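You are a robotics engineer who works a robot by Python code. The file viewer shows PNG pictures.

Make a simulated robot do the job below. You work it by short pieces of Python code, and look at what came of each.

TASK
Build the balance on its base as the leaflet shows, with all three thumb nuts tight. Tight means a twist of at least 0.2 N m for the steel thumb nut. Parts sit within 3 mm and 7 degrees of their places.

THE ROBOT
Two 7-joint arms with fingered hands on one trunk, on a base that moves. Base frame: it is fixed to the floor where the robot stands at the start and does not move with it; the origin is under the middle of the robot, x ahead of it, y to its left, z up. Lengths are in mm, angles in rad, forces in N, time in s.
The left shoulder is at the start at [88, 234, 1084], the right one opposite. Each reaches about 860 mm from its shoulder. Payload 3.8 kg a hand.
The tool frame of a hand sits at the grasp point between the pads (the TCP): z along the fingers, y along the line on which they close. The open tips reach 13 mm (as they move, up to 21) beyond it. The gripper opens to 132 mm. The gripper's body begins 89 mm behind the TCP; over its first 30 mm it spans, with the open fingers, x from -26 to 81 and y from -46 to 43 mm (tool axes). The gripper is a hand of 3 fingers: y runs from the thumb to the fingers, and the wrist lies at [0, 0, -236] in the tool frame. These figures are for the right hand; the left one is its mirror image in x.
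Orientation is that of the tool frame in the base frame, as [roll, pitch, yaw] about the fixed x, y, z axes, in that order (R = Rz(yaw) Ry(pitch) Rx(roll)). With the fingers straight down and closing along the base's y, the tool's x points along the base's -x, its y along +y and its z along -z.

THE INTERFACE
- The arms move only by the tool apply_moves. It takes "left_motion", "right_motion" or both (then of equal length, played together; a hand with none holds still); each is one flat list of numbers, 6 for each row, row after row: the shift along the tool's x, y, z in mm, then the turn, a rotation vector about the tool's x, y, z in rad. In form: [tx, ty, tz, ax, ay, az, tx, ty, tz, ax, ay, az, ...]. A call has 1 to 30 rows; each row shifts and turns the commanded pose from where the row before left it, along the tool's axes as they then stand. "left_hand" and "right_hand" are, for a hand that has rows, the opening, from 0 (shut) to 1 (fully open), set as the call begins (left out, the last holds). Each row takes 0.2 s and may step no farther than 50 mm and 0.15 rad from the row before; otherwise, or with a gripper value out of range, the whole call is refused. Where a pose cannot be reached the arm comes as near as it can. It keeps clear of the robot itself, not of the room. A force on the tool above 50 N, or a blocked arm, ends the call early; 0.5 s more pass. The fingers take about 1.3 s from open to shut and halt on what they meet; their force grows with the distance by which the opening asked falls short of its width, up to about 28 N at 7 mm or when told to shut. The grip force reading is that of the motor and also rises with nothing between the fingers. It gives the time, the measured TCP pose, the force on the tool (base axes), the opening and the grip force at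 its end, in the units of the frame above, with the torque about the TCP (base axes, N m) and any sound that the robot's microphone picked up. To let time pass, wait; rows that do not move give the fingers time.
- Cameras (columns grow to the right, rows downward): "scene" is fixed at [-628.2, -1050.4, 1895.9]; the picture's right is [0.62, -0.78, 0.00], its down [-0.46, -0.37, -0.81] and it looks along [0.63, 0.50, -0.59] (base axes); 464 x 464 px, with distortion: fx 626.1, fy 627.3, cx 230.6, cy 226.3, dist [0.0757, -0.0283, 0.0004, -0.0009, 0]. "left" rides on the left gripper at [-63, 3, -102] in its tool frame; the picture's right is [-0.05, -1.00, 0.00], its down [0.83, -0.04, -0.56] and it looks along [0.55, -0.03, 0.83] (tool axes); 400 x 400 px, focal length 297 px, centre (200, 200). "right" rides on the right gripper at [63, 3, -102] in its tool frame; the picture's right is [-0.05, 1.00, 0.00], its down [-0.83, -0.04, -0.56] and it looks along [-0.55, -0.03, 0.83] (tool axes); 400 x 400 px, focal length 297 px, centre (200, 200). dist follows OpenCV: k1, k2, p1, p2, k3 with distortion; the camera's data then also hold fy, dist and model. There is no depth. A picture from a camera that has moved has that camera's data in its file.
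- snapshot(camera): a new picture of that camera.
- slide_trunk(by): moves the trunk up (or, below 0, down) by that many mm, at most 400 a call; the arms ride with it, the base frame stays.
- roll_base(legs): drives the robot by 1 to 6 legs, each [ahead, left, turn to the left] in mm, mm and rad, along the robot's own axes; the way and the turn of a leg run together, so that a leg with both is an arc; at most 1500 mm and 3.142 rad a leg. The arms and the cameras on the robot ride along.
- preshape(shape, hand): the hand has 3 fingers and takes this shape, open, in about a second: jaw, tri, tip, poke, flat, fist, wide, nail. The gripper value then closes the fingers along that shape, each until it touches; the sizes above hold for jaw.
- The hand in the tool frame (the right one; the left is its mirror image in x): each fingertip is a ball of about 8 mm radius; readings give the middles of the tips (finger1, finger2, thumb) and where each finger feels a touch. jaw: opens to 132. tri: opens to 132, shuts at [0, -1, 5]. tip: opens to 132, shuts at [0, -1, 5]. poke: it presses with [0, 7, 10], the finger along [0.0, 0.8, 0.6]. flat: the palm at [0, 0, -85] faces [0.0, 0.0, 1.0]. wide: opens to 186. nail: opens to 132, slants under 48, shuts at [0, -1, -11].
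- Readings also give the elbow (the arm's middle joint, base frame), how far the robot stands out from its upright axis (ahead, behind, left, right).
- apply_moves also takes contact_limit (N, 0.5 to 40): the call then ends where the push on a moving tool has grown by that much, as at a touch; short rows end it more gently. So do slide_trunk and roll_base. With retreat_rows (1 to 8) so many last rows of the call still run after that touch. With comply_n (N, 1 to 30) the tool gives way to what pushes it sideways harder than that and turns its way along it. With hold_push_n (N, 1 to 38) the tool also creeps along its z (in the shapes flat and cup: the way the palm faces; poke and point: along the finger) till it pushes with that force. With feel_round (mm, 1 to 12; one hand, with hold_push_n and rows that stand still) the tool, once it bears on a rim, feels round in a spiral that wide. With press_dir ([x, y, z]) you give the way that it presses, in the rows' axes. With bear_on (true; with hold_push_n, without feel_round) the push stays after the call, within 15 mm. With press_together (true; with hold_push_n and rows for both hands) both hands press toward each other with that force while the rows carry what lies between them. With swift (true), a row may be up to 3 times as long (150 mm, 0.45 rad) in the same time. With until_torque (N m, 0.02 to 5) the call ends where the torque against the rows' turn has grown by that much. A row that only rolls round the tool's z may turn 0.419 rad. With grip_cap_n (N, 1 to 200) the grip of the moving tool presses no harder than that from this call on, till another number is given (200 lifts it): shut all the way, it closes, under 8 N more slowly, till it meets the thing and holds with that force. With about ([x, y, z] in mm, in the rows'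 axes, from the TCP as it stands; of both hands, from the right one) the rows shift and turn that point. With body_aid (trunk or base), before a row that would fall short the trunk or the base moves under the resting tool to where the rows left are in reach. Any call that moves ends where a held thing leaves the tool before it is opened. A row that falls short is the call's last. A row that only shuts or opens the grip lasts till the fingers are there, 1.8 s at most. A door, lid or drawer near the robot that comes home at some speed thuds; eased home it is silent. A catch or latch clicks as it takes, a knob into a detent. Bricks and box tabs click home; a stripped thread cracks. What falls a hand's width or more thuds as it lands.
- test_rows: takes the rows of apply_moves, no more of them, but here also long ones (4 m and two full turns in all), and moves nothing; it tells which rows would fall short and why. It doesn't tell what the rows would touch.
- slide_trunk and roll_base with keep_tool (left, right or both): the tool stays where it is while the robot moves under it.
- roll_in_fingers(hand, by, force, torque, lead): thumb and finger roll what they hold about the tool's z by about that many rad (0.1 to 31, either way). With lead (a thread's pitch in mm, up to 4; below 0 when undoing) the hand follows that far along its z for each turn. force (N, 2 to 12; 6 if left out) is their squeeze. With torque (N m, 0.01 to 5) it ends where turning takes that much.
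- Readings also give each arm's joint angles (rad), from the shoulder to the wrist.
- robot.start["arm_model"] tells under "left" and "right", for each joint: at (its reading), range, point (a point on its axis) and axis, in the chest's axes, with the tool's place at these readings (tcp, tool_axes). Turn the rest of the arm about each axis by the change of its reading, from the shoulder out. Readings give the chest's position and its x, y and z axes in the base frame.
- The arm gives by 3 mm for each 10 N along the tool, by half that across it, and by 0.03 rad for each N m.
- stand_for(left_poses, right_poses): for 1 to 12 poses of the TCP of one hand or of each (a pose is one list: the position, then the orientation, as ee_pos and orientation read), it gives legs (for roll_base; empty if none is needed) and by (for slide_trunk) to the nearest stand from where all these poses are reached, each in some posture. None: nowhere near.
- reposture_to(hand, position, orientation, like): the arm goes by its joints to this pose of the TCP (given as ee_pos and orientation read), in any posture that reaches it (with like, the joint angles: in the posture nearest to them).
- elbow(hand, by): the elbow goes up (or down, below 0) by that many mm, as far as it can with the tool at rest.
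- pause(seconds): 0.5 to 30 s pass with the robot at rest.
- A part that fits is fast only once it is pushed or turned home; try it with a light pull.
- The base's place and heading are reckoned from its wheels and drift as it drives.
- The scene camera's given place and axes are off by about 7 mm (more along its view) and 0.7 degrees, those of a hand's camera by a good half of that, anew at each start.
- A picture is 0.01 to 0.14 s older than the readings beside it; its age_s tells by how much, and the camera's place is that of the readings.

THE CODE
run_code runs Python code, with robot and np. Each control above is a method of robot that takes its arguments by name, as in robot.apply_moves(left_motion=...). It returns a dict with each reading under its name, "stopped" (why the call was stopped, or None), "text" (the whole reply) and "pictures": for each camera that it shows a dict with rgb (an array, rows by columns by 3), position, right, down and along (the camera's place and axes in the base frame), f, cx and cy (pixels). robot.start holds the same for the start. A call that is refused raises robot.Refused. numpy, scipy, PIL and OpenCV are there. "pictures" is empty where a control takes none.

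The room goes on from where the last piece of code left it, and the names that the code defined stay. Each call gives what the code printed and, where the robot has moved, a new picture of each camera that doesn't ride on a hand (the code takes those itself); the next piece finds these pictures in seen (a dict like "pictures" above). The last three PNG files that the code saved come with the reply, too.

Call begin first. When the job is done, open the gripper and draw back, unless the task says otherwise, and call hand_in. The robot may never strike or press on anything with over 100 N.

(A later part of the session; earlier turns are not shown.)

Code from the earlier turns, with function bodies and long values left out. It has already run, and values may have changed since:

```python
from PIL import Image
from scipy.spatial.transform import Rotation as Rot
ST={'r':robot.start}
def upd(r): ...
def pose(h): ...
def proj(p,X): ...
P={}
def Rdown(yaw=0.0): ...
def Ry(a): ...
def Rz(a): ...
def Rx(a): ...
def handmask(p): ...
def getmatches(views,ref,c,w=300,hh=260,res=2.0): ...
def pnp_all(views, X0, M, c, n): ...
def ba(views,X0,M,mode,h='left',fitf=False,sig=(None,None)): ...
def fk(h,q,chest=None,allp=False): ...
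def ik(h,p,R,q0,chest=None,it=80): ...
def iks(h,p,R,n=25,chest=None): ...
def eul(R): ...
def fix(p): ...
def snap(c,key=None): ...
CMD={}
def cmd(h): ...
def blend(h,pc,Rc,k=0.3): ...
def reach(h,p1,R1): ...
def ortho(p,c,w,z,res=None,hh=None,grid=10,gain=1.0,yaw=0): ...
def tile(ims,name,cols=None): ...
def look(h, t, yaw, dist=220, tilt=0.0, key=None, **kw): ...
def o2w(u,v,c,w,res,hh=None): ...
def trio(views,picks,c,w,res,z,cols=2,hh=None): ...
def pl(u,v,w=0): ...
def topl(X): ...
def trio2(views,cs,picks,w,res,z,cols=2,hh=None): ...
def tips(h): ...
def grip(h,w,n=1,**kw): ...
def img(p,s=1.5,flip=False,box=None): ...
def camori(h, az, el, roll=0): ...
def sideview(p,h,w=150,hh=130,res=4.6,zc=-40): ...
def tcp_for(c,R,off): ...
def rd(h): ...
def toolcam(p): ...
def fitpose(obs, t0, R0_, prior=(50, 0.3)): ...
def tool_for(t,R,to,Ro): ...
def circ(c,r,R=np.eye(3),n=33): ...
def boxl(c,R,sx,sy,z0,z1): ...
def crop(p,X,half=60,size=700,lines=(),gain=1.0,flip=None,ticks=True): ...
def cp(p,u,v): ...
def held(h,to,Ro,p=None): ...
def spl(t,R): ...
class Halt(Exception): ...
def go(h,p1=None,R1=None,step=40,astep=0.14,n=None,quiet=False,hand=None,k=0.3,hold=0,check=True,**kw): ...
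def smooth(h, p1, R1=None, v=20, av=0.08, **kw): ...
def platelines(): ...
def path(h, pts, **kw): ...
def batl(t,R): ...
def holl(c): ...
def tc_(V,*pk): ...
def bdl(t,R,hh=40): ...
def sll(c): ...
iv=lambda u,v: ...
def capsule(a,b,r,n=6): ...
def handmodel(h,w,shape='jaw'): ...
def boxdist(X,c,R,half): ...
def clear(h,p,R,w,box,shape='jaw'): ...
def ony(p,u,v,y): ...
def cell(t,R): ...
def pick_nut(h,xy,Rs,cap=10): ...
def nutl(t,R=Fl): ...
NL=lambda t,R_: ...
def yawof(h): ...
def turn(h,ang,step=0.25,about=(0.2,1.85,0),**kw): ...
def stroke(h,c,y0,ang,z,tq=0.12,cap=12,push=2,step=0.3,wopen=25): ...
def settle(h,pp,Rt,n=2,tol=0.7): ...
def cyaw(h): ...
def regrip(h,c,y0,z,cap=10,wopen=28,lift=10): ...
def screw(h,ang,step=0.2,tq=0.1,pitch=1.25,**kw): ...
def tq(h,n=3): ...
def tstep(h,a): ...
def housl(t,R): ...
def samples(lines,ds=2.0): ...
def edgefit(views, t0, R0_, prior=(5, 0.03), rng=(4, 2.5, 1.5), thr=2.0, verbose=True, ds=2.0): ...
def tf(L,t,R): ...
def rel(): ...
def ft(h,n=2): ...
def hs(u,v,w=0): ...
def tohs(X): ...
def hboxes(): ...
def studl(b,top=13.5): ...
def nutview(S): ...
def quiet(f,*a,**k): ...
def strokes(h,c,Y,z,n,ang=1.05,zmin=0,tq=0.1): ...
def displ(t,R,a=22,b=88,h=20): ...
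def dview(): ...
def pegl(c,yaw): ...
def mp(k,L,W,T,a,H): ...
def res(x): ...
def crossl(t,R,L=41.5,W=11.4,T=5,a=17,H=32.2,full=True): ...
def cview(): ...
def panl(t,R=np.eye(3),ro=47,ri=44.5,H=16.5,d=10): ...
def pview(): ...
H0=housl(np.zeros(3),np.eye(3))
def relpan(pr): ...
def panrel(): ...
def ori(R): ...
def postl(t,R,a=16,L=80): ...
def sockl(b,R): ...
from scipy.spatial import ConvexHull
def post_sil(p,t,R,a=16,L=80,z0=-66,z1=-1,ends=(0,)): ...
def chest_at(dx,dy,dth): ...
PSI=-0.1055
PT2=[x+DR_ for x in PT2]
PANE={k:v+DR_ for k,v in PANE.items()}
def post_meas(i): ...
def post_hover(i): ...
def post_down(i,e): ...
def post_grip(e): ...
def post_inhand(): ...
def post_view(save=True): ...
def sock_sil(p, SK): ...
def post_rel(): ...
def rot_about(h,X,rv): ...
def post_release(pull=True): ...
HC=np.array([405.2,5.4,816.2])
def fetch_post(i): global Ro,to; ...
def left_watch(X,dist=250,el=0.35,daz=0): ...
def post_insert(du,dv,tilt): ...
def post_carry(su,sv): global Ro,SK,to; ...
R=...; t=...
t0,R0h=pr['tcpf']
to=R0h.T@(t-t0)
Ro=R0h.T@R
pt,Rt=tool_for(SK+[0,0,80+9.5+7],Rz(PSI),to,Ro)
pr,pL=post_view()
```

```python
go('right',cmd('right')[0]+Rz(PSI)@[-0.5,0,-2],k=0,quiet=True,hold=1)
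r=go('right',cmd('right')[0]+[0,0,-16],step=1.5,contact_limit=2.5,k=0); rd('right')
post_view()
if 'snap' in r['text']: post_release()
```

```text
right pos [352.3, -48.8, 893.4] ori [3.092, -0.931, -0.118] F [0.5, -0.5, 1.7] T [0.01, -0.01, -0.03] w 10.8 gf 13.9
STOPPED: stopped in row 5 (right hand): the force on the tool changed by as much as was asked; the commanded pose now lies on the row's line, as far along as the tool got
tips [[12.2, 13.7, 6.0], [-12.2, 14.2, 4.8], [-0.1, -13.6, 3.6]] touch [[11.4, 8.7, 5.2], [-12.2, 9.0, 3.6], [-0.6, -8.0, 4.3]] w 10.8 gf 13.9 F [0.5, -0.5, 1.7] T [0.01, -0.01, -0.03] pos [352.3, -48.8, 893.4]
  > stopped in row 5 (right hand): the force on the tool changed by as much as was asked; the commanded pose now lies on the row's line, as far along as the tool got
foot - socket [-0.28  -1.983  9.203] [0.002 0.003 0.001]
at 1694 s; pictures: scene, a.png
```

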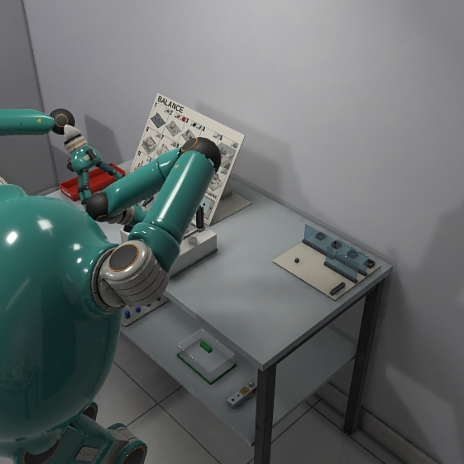

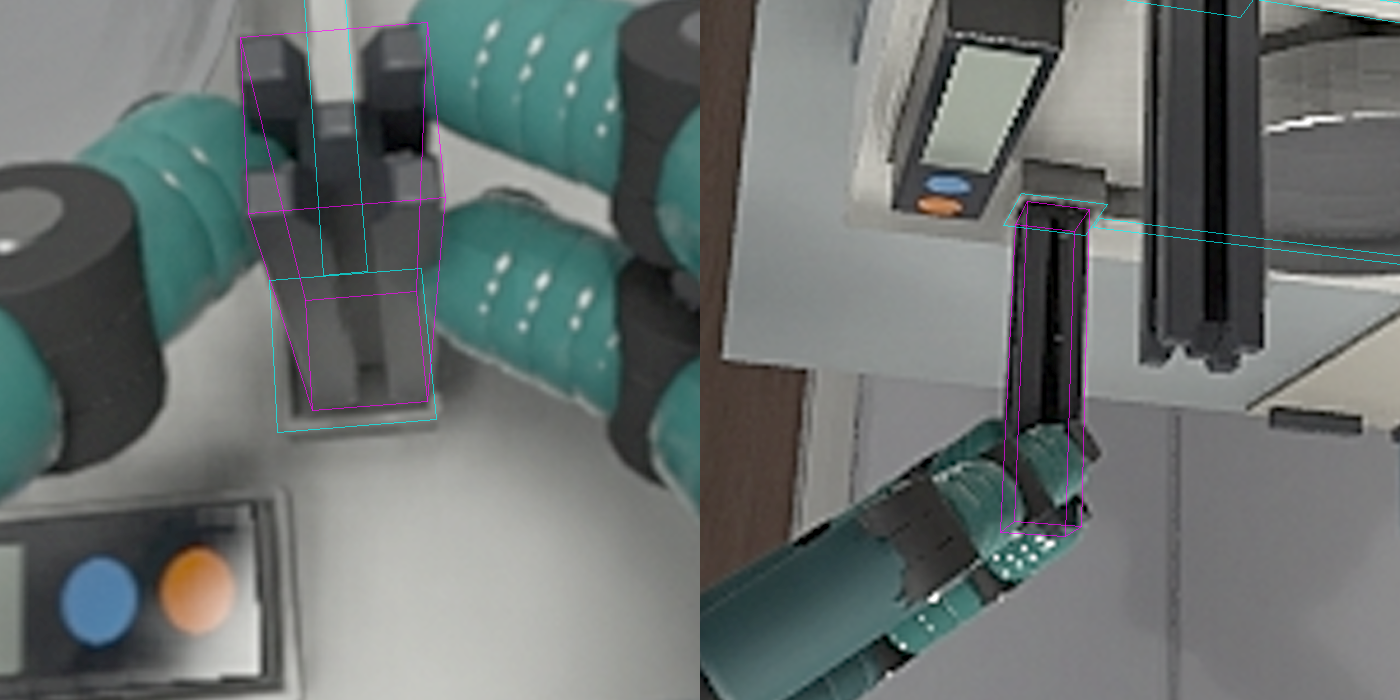

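```python
go('right',cmd('right')[0]+[0,0,2.5],k=0,quiet=True)
go('right',cmd('right')[0]+Rz(PSI)@[0,1.5,0],k=0,quiet=True,hold=1)
fl,fr=post_rel(); Image.open('a.png').save('c.png')
r=go('right',cmd('right')[0]+[0,0,-14],step=1.5,contact_limit=2.5,k=0); rd('right')
post_view()
if 'snap' in r['text']: post_release()
```

```text
left: foot-socket u 0.0 h 9.8 tilt -0.008 | right: u -1.7 v 0.2
right pos [351.9, -46.7, 885.1] ori [3.094, -0.931, -0.118] F [1.0, 0.1, 0.8] T [0.02, -0.02, 0.02] w 10.7 gf 14.3
STOPPED: stopped in row 10 (right hand): the force on the tool changed by as much as was asked; the commanded pose now lies on the row's line, as far along as the tool got
['heard: snap']
tips [[12.2, 13.7, 6.0], [-12.2, 14.2, 4.8], [-0.1, -13.6, 3.6]] touch [[11.3, 8.2, 5.9], [-11.9, 8.2, 3.6], [-0.4, -8.2, 4.2]] w 10.7 gf 14.3 F [1.0, 0.1, 0.8] T [0.02, -0.02, 0.02] pos [351.9, -46.7, 885.1]
  > heard: snap
  > stopped in row 10 (right hand): the force on the tool changed by as much as was asked; the commanded pose now lies on the row's line, as far along as the tool got
foot - socket [-0.047  0.379 -0.335] [0.002 0.003 0.001]
F [ 1.9 -0.5  2.9] T [ 0.   -0.01  0.02] pos [352.0, -46.7, 884.8] ori [3.093, -0.934, -0.12]
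F [ 1.5 -1.3 -2.2] T [0.03 0.03 0.02] pos [351.9, -46.7, 885.3] ori [3.092, -0.93, -0.12]
tips [[12.4, 24.3, 5.9], [-12.4, 23.4, 4.7], [-0.3, -23.9, 4.0]] touch None w 29.4 gf 0.0 F [-0.6, -0.4, -0.4] T [-0.01, 0.0, 0.02] pos [351.2, -45.1, 884.8]
right pos [351.9, -46.6, 946.4] ori [3.093, -0.933, -0.118] F [-0.5, -0.6, -1.2] T [0.02, -0.01, 0.02] w 29.1 gf 0.0
at 1706 s; pictures: scene, c.png, a.png, b.png
```

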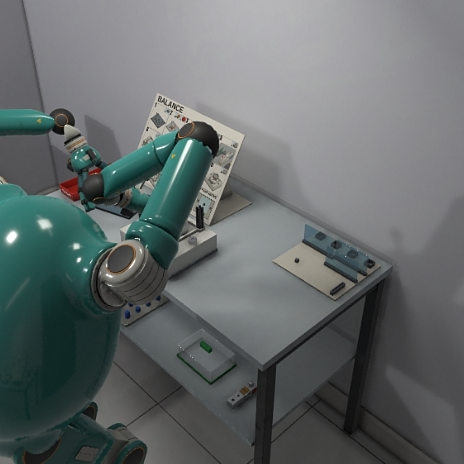

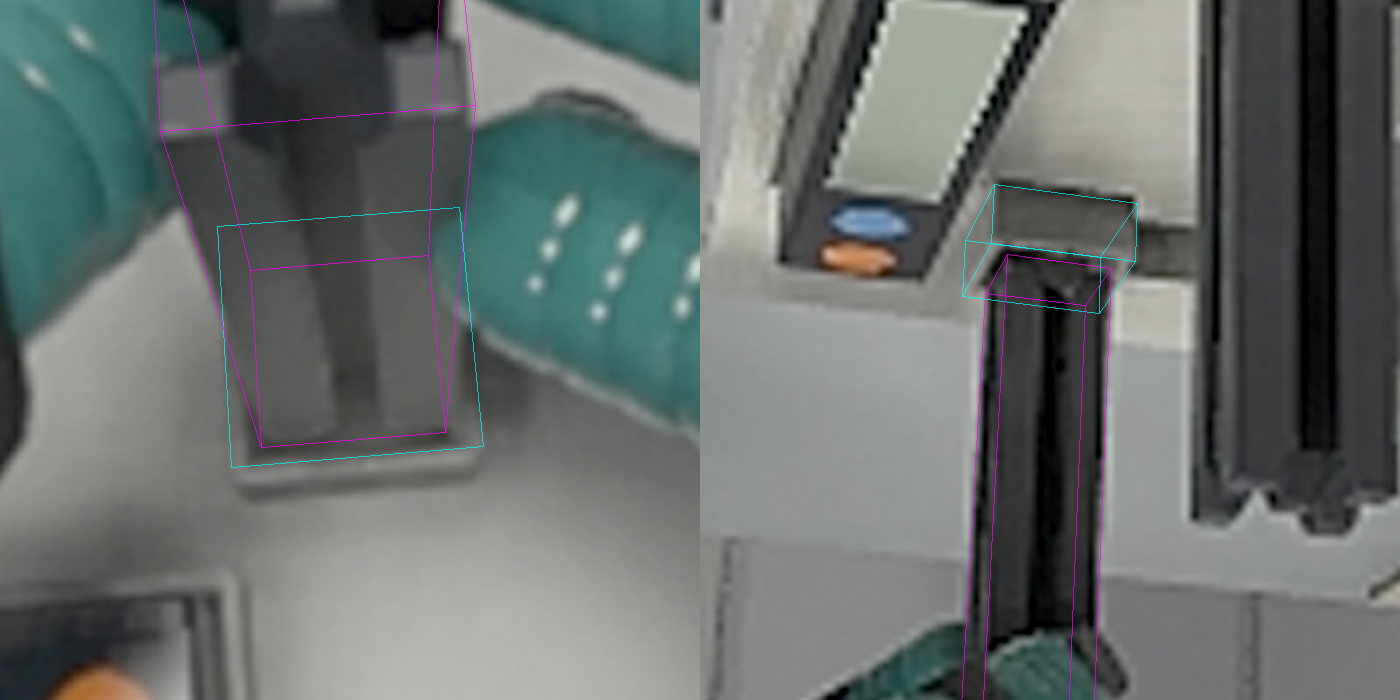

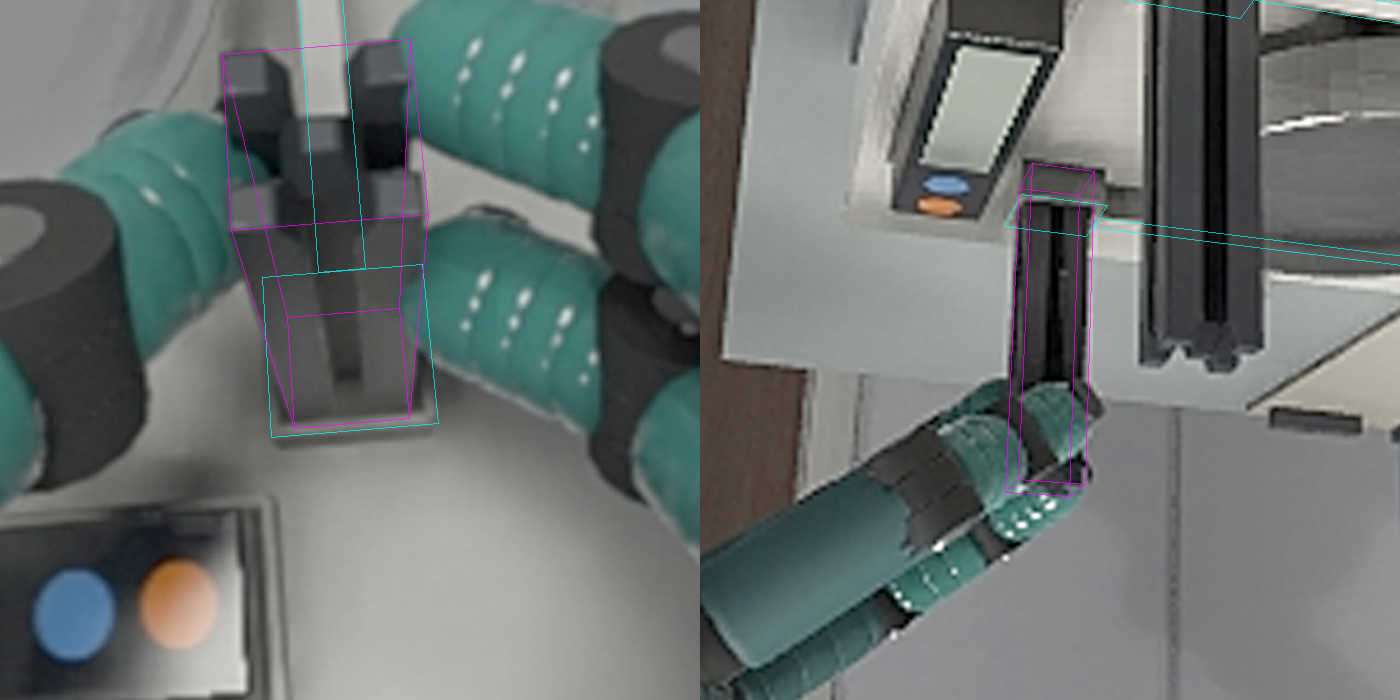

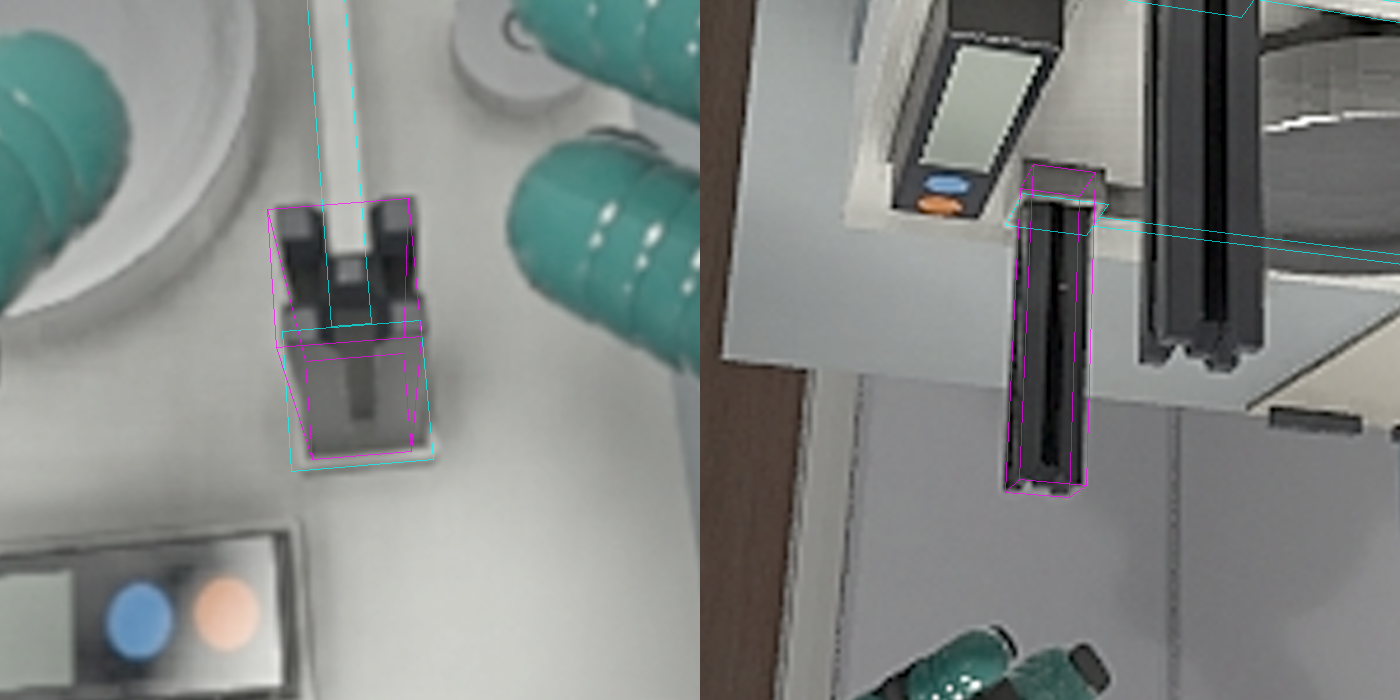

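```python
smooth('left',[310,240,960],camori('left',-np.pi/2+PSI,0.45),v=25)
smooth('right',[400,-230,990],Rdown(np.pi-0.1)@Ry(0.3),v=25,av=0.1,right_hand=1.0)
r=upd(robot.roll_base(legs=[[135,10,0]])); CMD.clear(); print(r.get('stopped'),r['chest position'],r['left_ee_pos'],r['right_ee_pos'])
H3=look('right',hs(15,0,40),np.pi-0.1,dist=260,tilt=0.5)
print(pose('right')[0])
RAILS=H0[-4:-1]
th,Rh_=edgefit([(H3,RAILS+H0[:1])],HC,Rz(PSI),prior=(3,np.array([0.003,0.003,0.02])),ds=1)
def posts(c,R): return sum([postl(c+R@[15+58*a,58*b,80],R) for a in (-1,1) for b in (-1,1)],[])
crop(H3,[200,200],200,size=1100,lines=[tf(RAILS+H0[:1],th,Rh_),posts(th,Rh_)]).save('a.png')
```

```text
left pos [309.6, 239.0, 959.8] ori [-3.139, -0.534, -1.677] F [-0.7, 0.8, 0.5] T [0.0, -0.01, -0.03] w 131.2 gf 0.0
right pos [398.6, -230.6, 991.0] ori [3.14, -0.303, -0.104] F [-0.6, 0.5, 0.5] T [0.0, -0.01, -0.02] w 132.3 gf 0.2
None [84.4, -80.9, 1090.0] [447.3, 249.4, 959.7] [537.1, -218.5, 989.8]
[434.8  -2.6 995. ]
edgefit [407.402   5.796 817.192] [-0.002  0.001 -0.   ] n 1286 med 0.2
at 1714 s; pictures: scene, a.png
```

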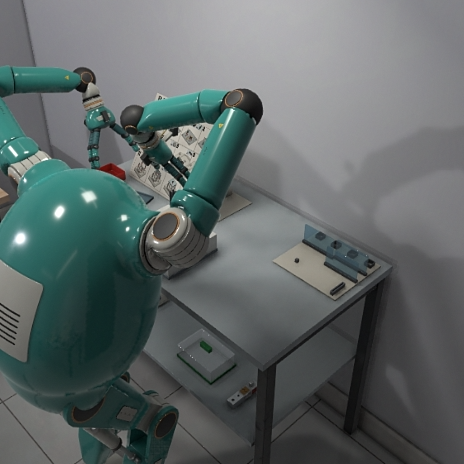

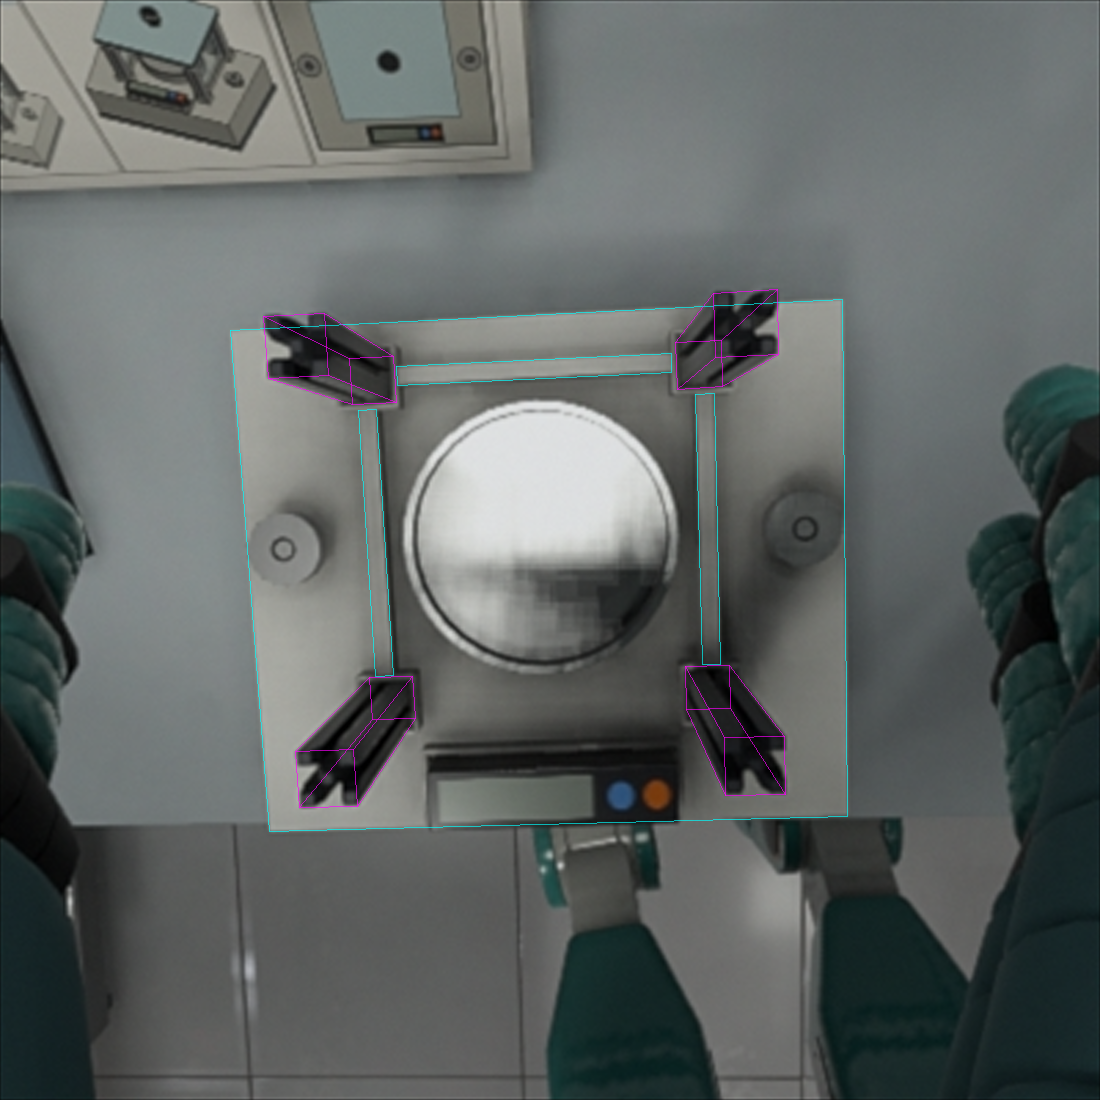

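```python
HC=np.array([407.1,5.9,816.2]); PANE={k:v+[1.9,0.8,0] for k,v in PANE.items()}; TY=-0.12
def panel(t,R,W=110,H=68,T=3,c=2):
    o=np.array([[-W/2+c,0],[W/2-c,0],[W/2,-c],[W/2,-H+c],[W/2-c,-H],[-W/2+c,-H],[-W/2,-H+c],[-W/2,-c],[-W/2+c,0]])
    return [np.c_[np.full(9,s*T/2),o]@R.T+t for s in (-1,1)]
Rpn=Rdown(np.pi/2+TY)@Rx(-0.12); print(Rpn[:,2])
smooth('right',[540,-280,960],Rdown(2.0),v=30,av=0.12,right_hand=40/132)
PG_=np.array([0,-0.4,4.6]); PD=8
pp=tcp_for(PANE['A']-[0,0,PD],Rpn,PG_)
smooth('right',pp+[-25,0,70],Rpn,v=25,av=0.12); a1=snap('right')
smooth('right',pp+[0,0,32],Rpn,v=15); a2=snap('right')
L=[sum([panel(c,Rz(TY)) for c in PANE.values()],[])]
tile([crop(a1,[200,200],200,lines=L,gain=1.2),crop(a2,[200,200],200,lines=L,gain=1.2),crop(a1,[200,200],200,gain=1.2),crop(a2,[200,200],200,gain=1.2)],'a.png',2)
print(ST['r']['right_joint angles'])
```

```text
[-0.119  0.014 -0.993]
right pos [541.1, -280.3, 961.2] ori [-3.141, -0.002, -1.141] F [0.1, -0.1, 0.2] T [-0.02, 0.02, 0.04] w 39.2 gf 0.0
right pos [604.1, -447.3, 892.8] ori [3.019, 0.0, -1.686] F [0.4, 0.2, 1.2] T [0.01, 0.01, 0.0] w 39.2 gf 0.1
right pos [629.1, -448.2, 853.0] ori [3.02, -0.002, -1.692] F [1.0, -0.3, 0.7] T [0.0, 0.03, 0.03] w 39.2 gf 0.1
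[1.998, 1.227, -1.751, 1.201, -1.189, 1.422, 0.449]
at 1722 s; pictures: scene, a.png
```

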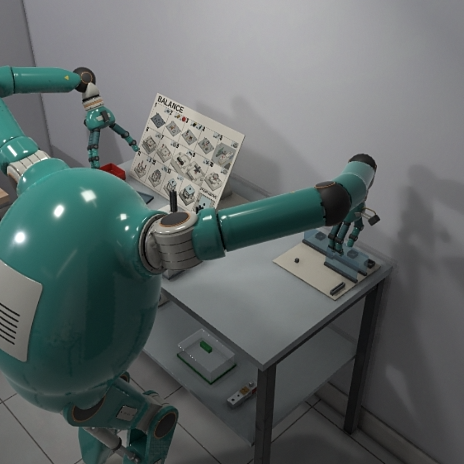

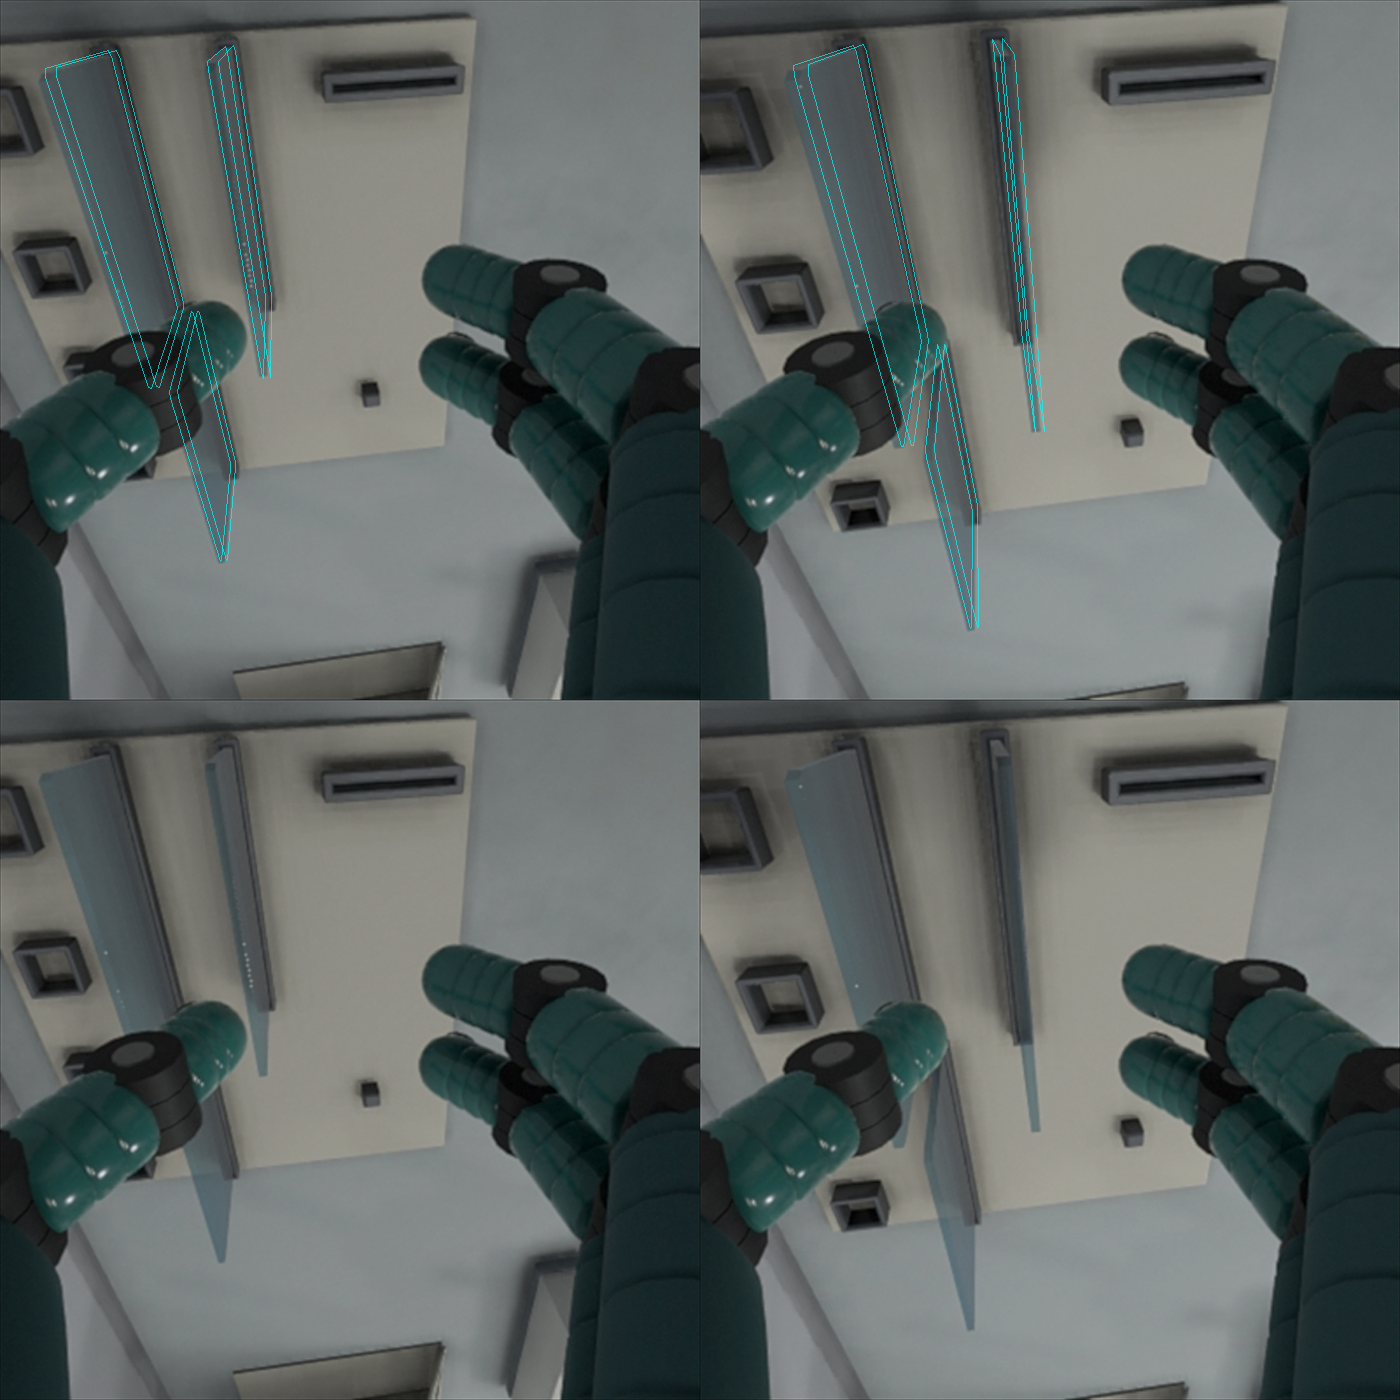

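```python
PM=np.concatenate([l[:-1] for l in panel(np.zeros(3),np.eye(3))])
def pane_sil(p,t,R,zmin=-100,gap=0):
    uv=proj(p,PM@R.T+t); hv=list(ConvexHull(uv).vertices); out=[]
    for i,j in zip(hv,hv[1:]+hv[:1]):
        A,B=PM[i].copy(),PM[j].copy()
        if A[2]<zmin and B[2]<zmin: continue
        if A[2]<zmin: A=B+(A-B)*(zmin-B[2])/(A[2]-B[2])
        if B[2]<zmin: B=A+(B-A)*(zmin-A[2])/(B[2]-A[2])
        l=np.linalg.norm(A-B)
        if gap and l>90 and A[2]>-1: 
            m=(A+B)/2; d=(B-A)/l; out+=[np.array([A,m-d*gap]),np.array([m+d*gap,B])]
        else: out+=[np.array([A,B])]*(5 if l<5 else 1)
    return out
def pane_top(gap=0):
    L=[]
    for s in (-1.5,1.5): L+=[np.array([[s,-52,0],[s,-gap,0]]),np.array([[s,gap,0],[s,52,0]])]
    return L+[np.array([[-1,53,0],[1,53,0]])]*10
def pane_meas(k):
    pr=snap('right')
    t,R=edgefit([(pr,pane_top(0.1))],PANE[k],Rz(TY),prior=(np.array([2,1.5,0.5]),np.array([0.002,0.002,0.02])),ds=1,rng=(3,2,1.5))
    t0,R0h=pr['tcpf']; e=t-[0,0,PD]-(t0+R0h@PG_); print('grip point - hand',e)
    return pr,t,R,e
PANE={k:v+[0.8,0,0] for k,v in PANE.items()}
grip('right',16,n=1)
pr,t,R,e=pane_meas('A')
tile([crop(pr,[185,80],80,lines=[panel(t,R)],gain=1.3),crop(pr,[185,200],80,lines=[panel(t,R)],gain=1.3)],'a.png')
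```

```text
edgefit [ 629.581 -447.563  824.117] [-0.     0.    -0.004] n 188 med 0.19
grip point - hand [  0.33    0.574 -32.514]
at 1724 s; pictures: scene, a.png
```

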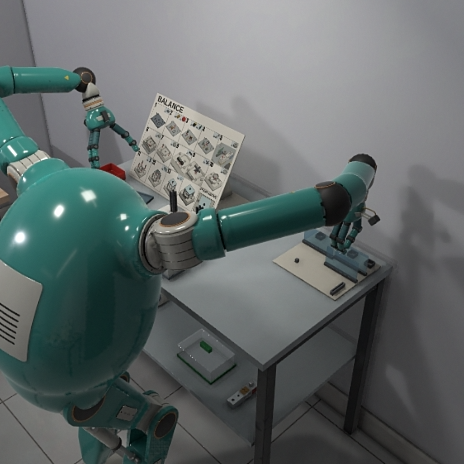

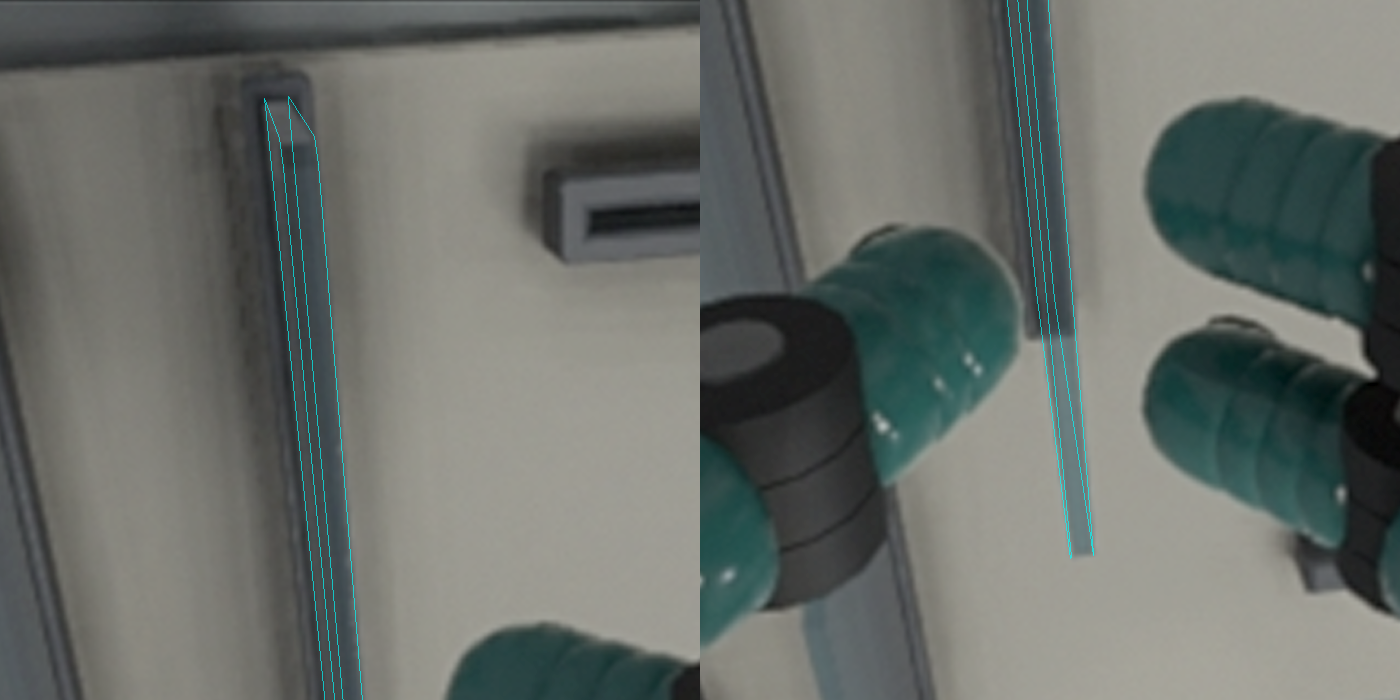

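```python
def pane_grip(k,e):
    r=go('right',cmd('right')[0]+[e[0],e[1],-12],step=4,k=0,quiet=True,hold=1)
    pr,t,R,e=pane_meas(k); assert np.abs(e[:2]).max()<2.5
    r=go('right',cmd('right')[0]+[e[0]*0.7,e[1]*0.7,e[2]],step=3,contact_limit=2.5,k=0,quiet=True)
    if r.get('stopped'): raise Halt('touch on the way down')
    pr,t,R,e=pane_meas(k)
    if abs(e[0])>0.5: go('right',cmd('right')[0]+[np.clip(e[0],-1.5,1.5),0,0],k=0,quiet=True,hold=1)
    grip('right',0,n=4,grip_cap_n=6); rd('right')
    grip('right',0,n=2,grip_cap_n=10); rd('right')
    r=go('right',cmd('right')[0]+[0,0,15],step=2,contact_limit=4,k=0,quiet=True); rd('right')
    if r.get('stopped'): raise Halt('stuck')
    grip('right',0,n=2,grip_cap_n=14); rd('right')
pane_grip('A',e)
pr=snap('right'); t0,R0h=pr['tcpf']; Rn=R0h@Rpn.T@Rz(TY); t=t0+R0h@PG_+Rn@[0,0,PD]
tile([crop(pr,[185,100],100,lines=[panel(t,Rn)],gain=1.3),crop(pr,[185,200],100,lines=[panel(t,Rn)],gain=1.3)],'a.png')
```

```text
edgefit [ 629.377 -447.711  824.074] [-0.     0.    -0.005] n 180 med 0.14
grip point - hand [  0.551  -0.829 -19.491]
edgefit [ 629.351 -446.521  824.113] [ 0.    -0.    -0.003] n 202 med 0.17
grip point - hand [ 0.384  0.518 -0.485]
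tips [[12.6, 7.8, 4.7], [-11.7, 8.4, 4.5], [0.1, -8.0, 3.9]] touch [[12.1, 1.2, 5.4], [-10.1, 2.1, 5.9], [0.5, -0.9, 4.9]] w 0.2 gf 5.8 F [0.1, -0.6, 0.0] T [0.0, 0.0, -0.01] pos [629.4, -446.3, 821.5]
tips [[12.6, 7.8, 4.7], [-11.7, 8.4, 4.5], [0.1, -8.0, 3.9]] touch [[12.3, 1.9, 5.0], [-11.9, 1.8, 4.6], [0.4, -0.9, 5.3]] w 0.2 gf 9.9 F [0.1, -0.1, 0.3] T [0.01, 0.0, -0.02] pos [629.3, -446.3, 821.5]
tips [[12.6, 7.8, 4.7], [-11.7, 8.4, 4.5], [0.1, -8.0, 3.9]] touch [[12.2, 2.7, 5.5], [-12.1, 2.0, 5.7], [0.0, -1.5, 5.1]] w 0.2 gf 10.0 F [-0.6, -0.5, 0.0] T [0.02, -0.02, 0.01] pos [629.4, -447.0, 836.5]
tips [[12.6, 7.8, 4.7], [-11.7, 8.4, 4.5], [-0.1, -7.2, 4.1]] touch [[12.0, 2.0, 5.3], [-12.7, 1.8, 4.8], [-0.5, -1.1, 5.6]] w 0.2 gf 13.6 F [0.1, -0.3, 0.1] T [-0.03, 0.0, 0.02] pos [629.5, -447.1, 836.8]
at 1732 s; pictures: scene, a.png
```

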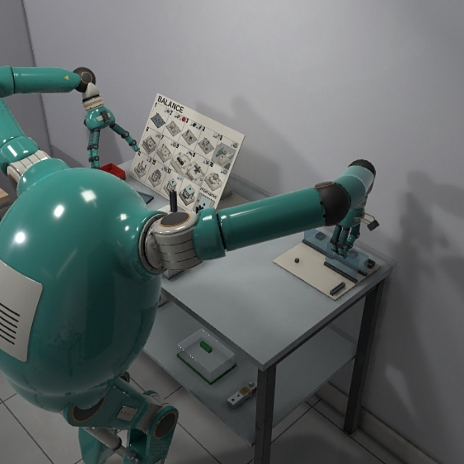

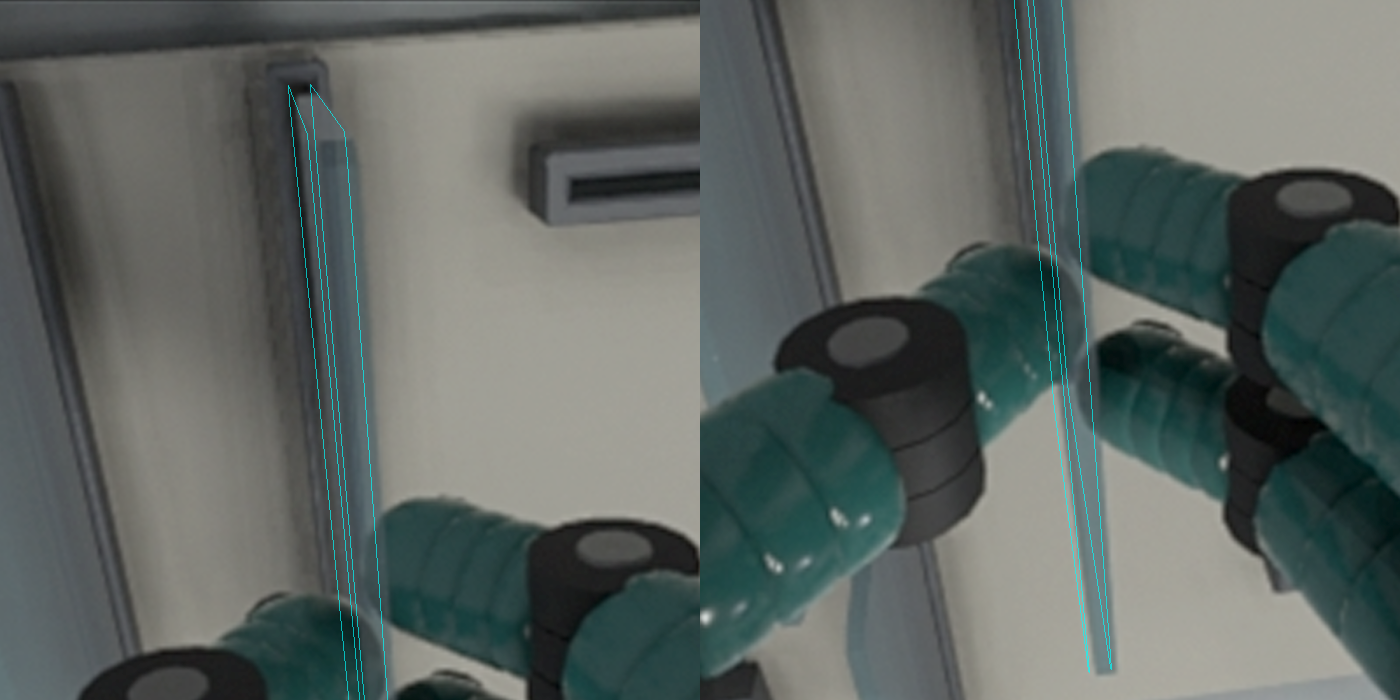

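```python
def pane_inhand(t=None,R=None,extra=()):
    pr=snap('right'); t0,R0h=pr['tcpf']
    if t is None:
        R=R0h@Rpn.T@Rz(TY); t=t0+R0h@(PG_+[0,0.9,0])+R@[0,0,PD]
    L=pane_sil(pr,t,R,gap=22)+pane_top(22)[:4]
    t,R=edgefit([(pr,L)]+[(p,pane_sil(p,t,R,gap=25)) for p in extra],t,R,prior=(np.array([1.5,1.5,1.0]),0.03),ds=1,rng=(4,2.5,1.5))
    return pr,t,R,R0h.T@(t-t0),R0h.T@R
p=cmd('right')[0]; smooth('right',[p[0],p[1],915],v=12)
smooth('right',[470,-300,950],Rz(np.pi/2)@Rpn,v=20,av=0.1)
pr,t,R,to,Ro=pane_inhand(); print(to,Rot.from_matrix(R@Rz(-TY-np.pi/2)).as_rotvec())
tile([crop(pr,[185,100],90,lines=[panel(t,R)],gain=1.3),crop(pr,[185,210],90,lines=[panel(t,R)],gain=1.3),crop(pr,[185,100],90,gain=1.3),crop(pr,[185,210],90,gain=1.3)],'a.png',2)
```

```text
right pos [630.2, -447.2, 913.8] ori [3.02, -0.002, -1.694] F [-0.3, 0.9, 0.2] T [0.01, 0.01, 0.0] w 0.2 gf 13.9
right pos [470.0, -299.9, 951.3] ori [3.022, -0.002, -0.12] F [0.2, 0.3, -0.8] T [-0.03, -0.01, -0.02] w 0.2 gf 14.0
edgefit [ 469.054 -301.524  954.632] [-0.     0.008  0.003] n 451 med 0.09
[-0.792  1.422 -2.919] [0.    0.006 0.003]
at 1739 s; pictures: scene, a.png
```

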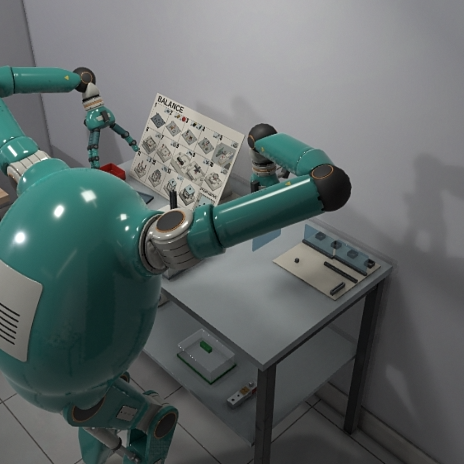

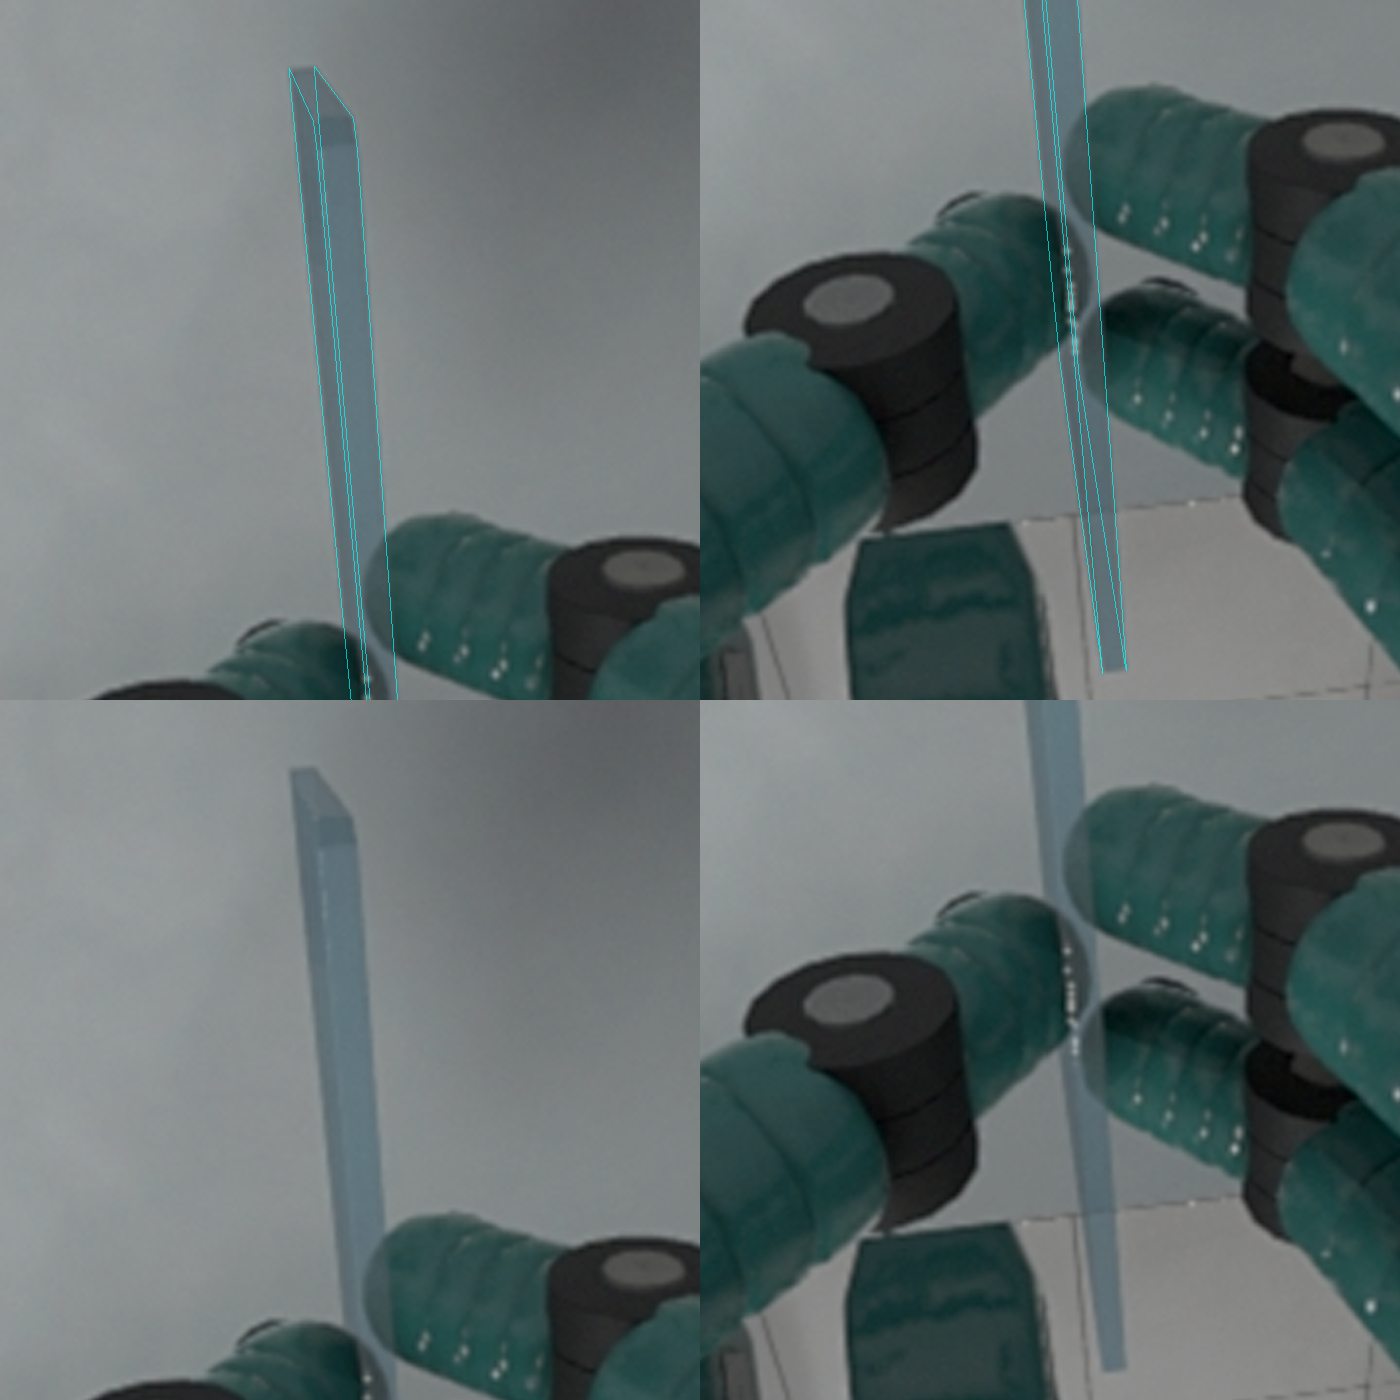

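```python
def pane_goto(SL,RS,h,v=20):
    pt,Rt=tool_for(SL+[0,0,80+68+h],RS,to,Ro); smooth('right',pt,Rt,v=v,av=0.1)
SL=hs(15,-58,0); RS=Rz(PSI+np.pi/2)
smooth('right',[430,-200,995],v=20)
pane_goto(SL,RS,25); pane_goto(SL,RS,8,v=8)
left_watch(SL+[0,0,85],dist=335,el=0.2)
def pane_view():
    pL=snap('left'); pr=snap('right'); t,R=held('right',to,Ro,pr)
    L=[posts(HC,Rz(PSI)),panel(t,R)]
    print('pane foot - slot top',RS.T@(t+R@[0,0,-68]-SL-[0,0,80]),Rot.from_matrix(RS.T@R).as_rotvec())
    e1=SL+RS@[0,-56,80]; e2=SL+RS@[0,56,80]
    tile([crop(pr,e1,32,lines=L,gain=1.5),crop(pr,e2,32,lines=L,gain=1.5),crop(pr,e1,32,gain=1.8),crop(pL,SL+[0,0,90],85,lines=L,gain=1.3)],'a.png',2)
    return pr,pL
pr,pL=pane_view()
```

```text
right pos [429.7, -200.3, 993.8] ori [3.022, -0.002, -0.122] F [0.3, 1.1, -0.8] T [0.0, 0.03, -0.05] w 0.2 gf 14.2
right pos [417.1, -52.4, 986.5] ori [3.025, -0.007, -0.112] F [-1.1, 0.4, 0.3] T [-0.01, 0.01, -0.04] w 0.2 gf 14.0
right pos [416.5, -51.7, 970.1] ori [3.025, -0.007, -0.112] F [-0.2, -0.6, 0.1] T [0.02, 0.0, -0.03] w 0.2 gf 13.7
left to [431.913 157.731 939.794] leaflet 151.5 balance 72.9
left pos [431.8, 158.2, 941.3] ori [3.137, -0.785, -1.674] F [0.6, -0.4, 0.1] T [0.01, -0.01, -0.04] w 131.2 gf 0.1
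pane foot - slot top [-0.408  0.407  9.162] [ 0.001 -0.001 -0.003]
at 1748 s; pictures: scene, a.png
```

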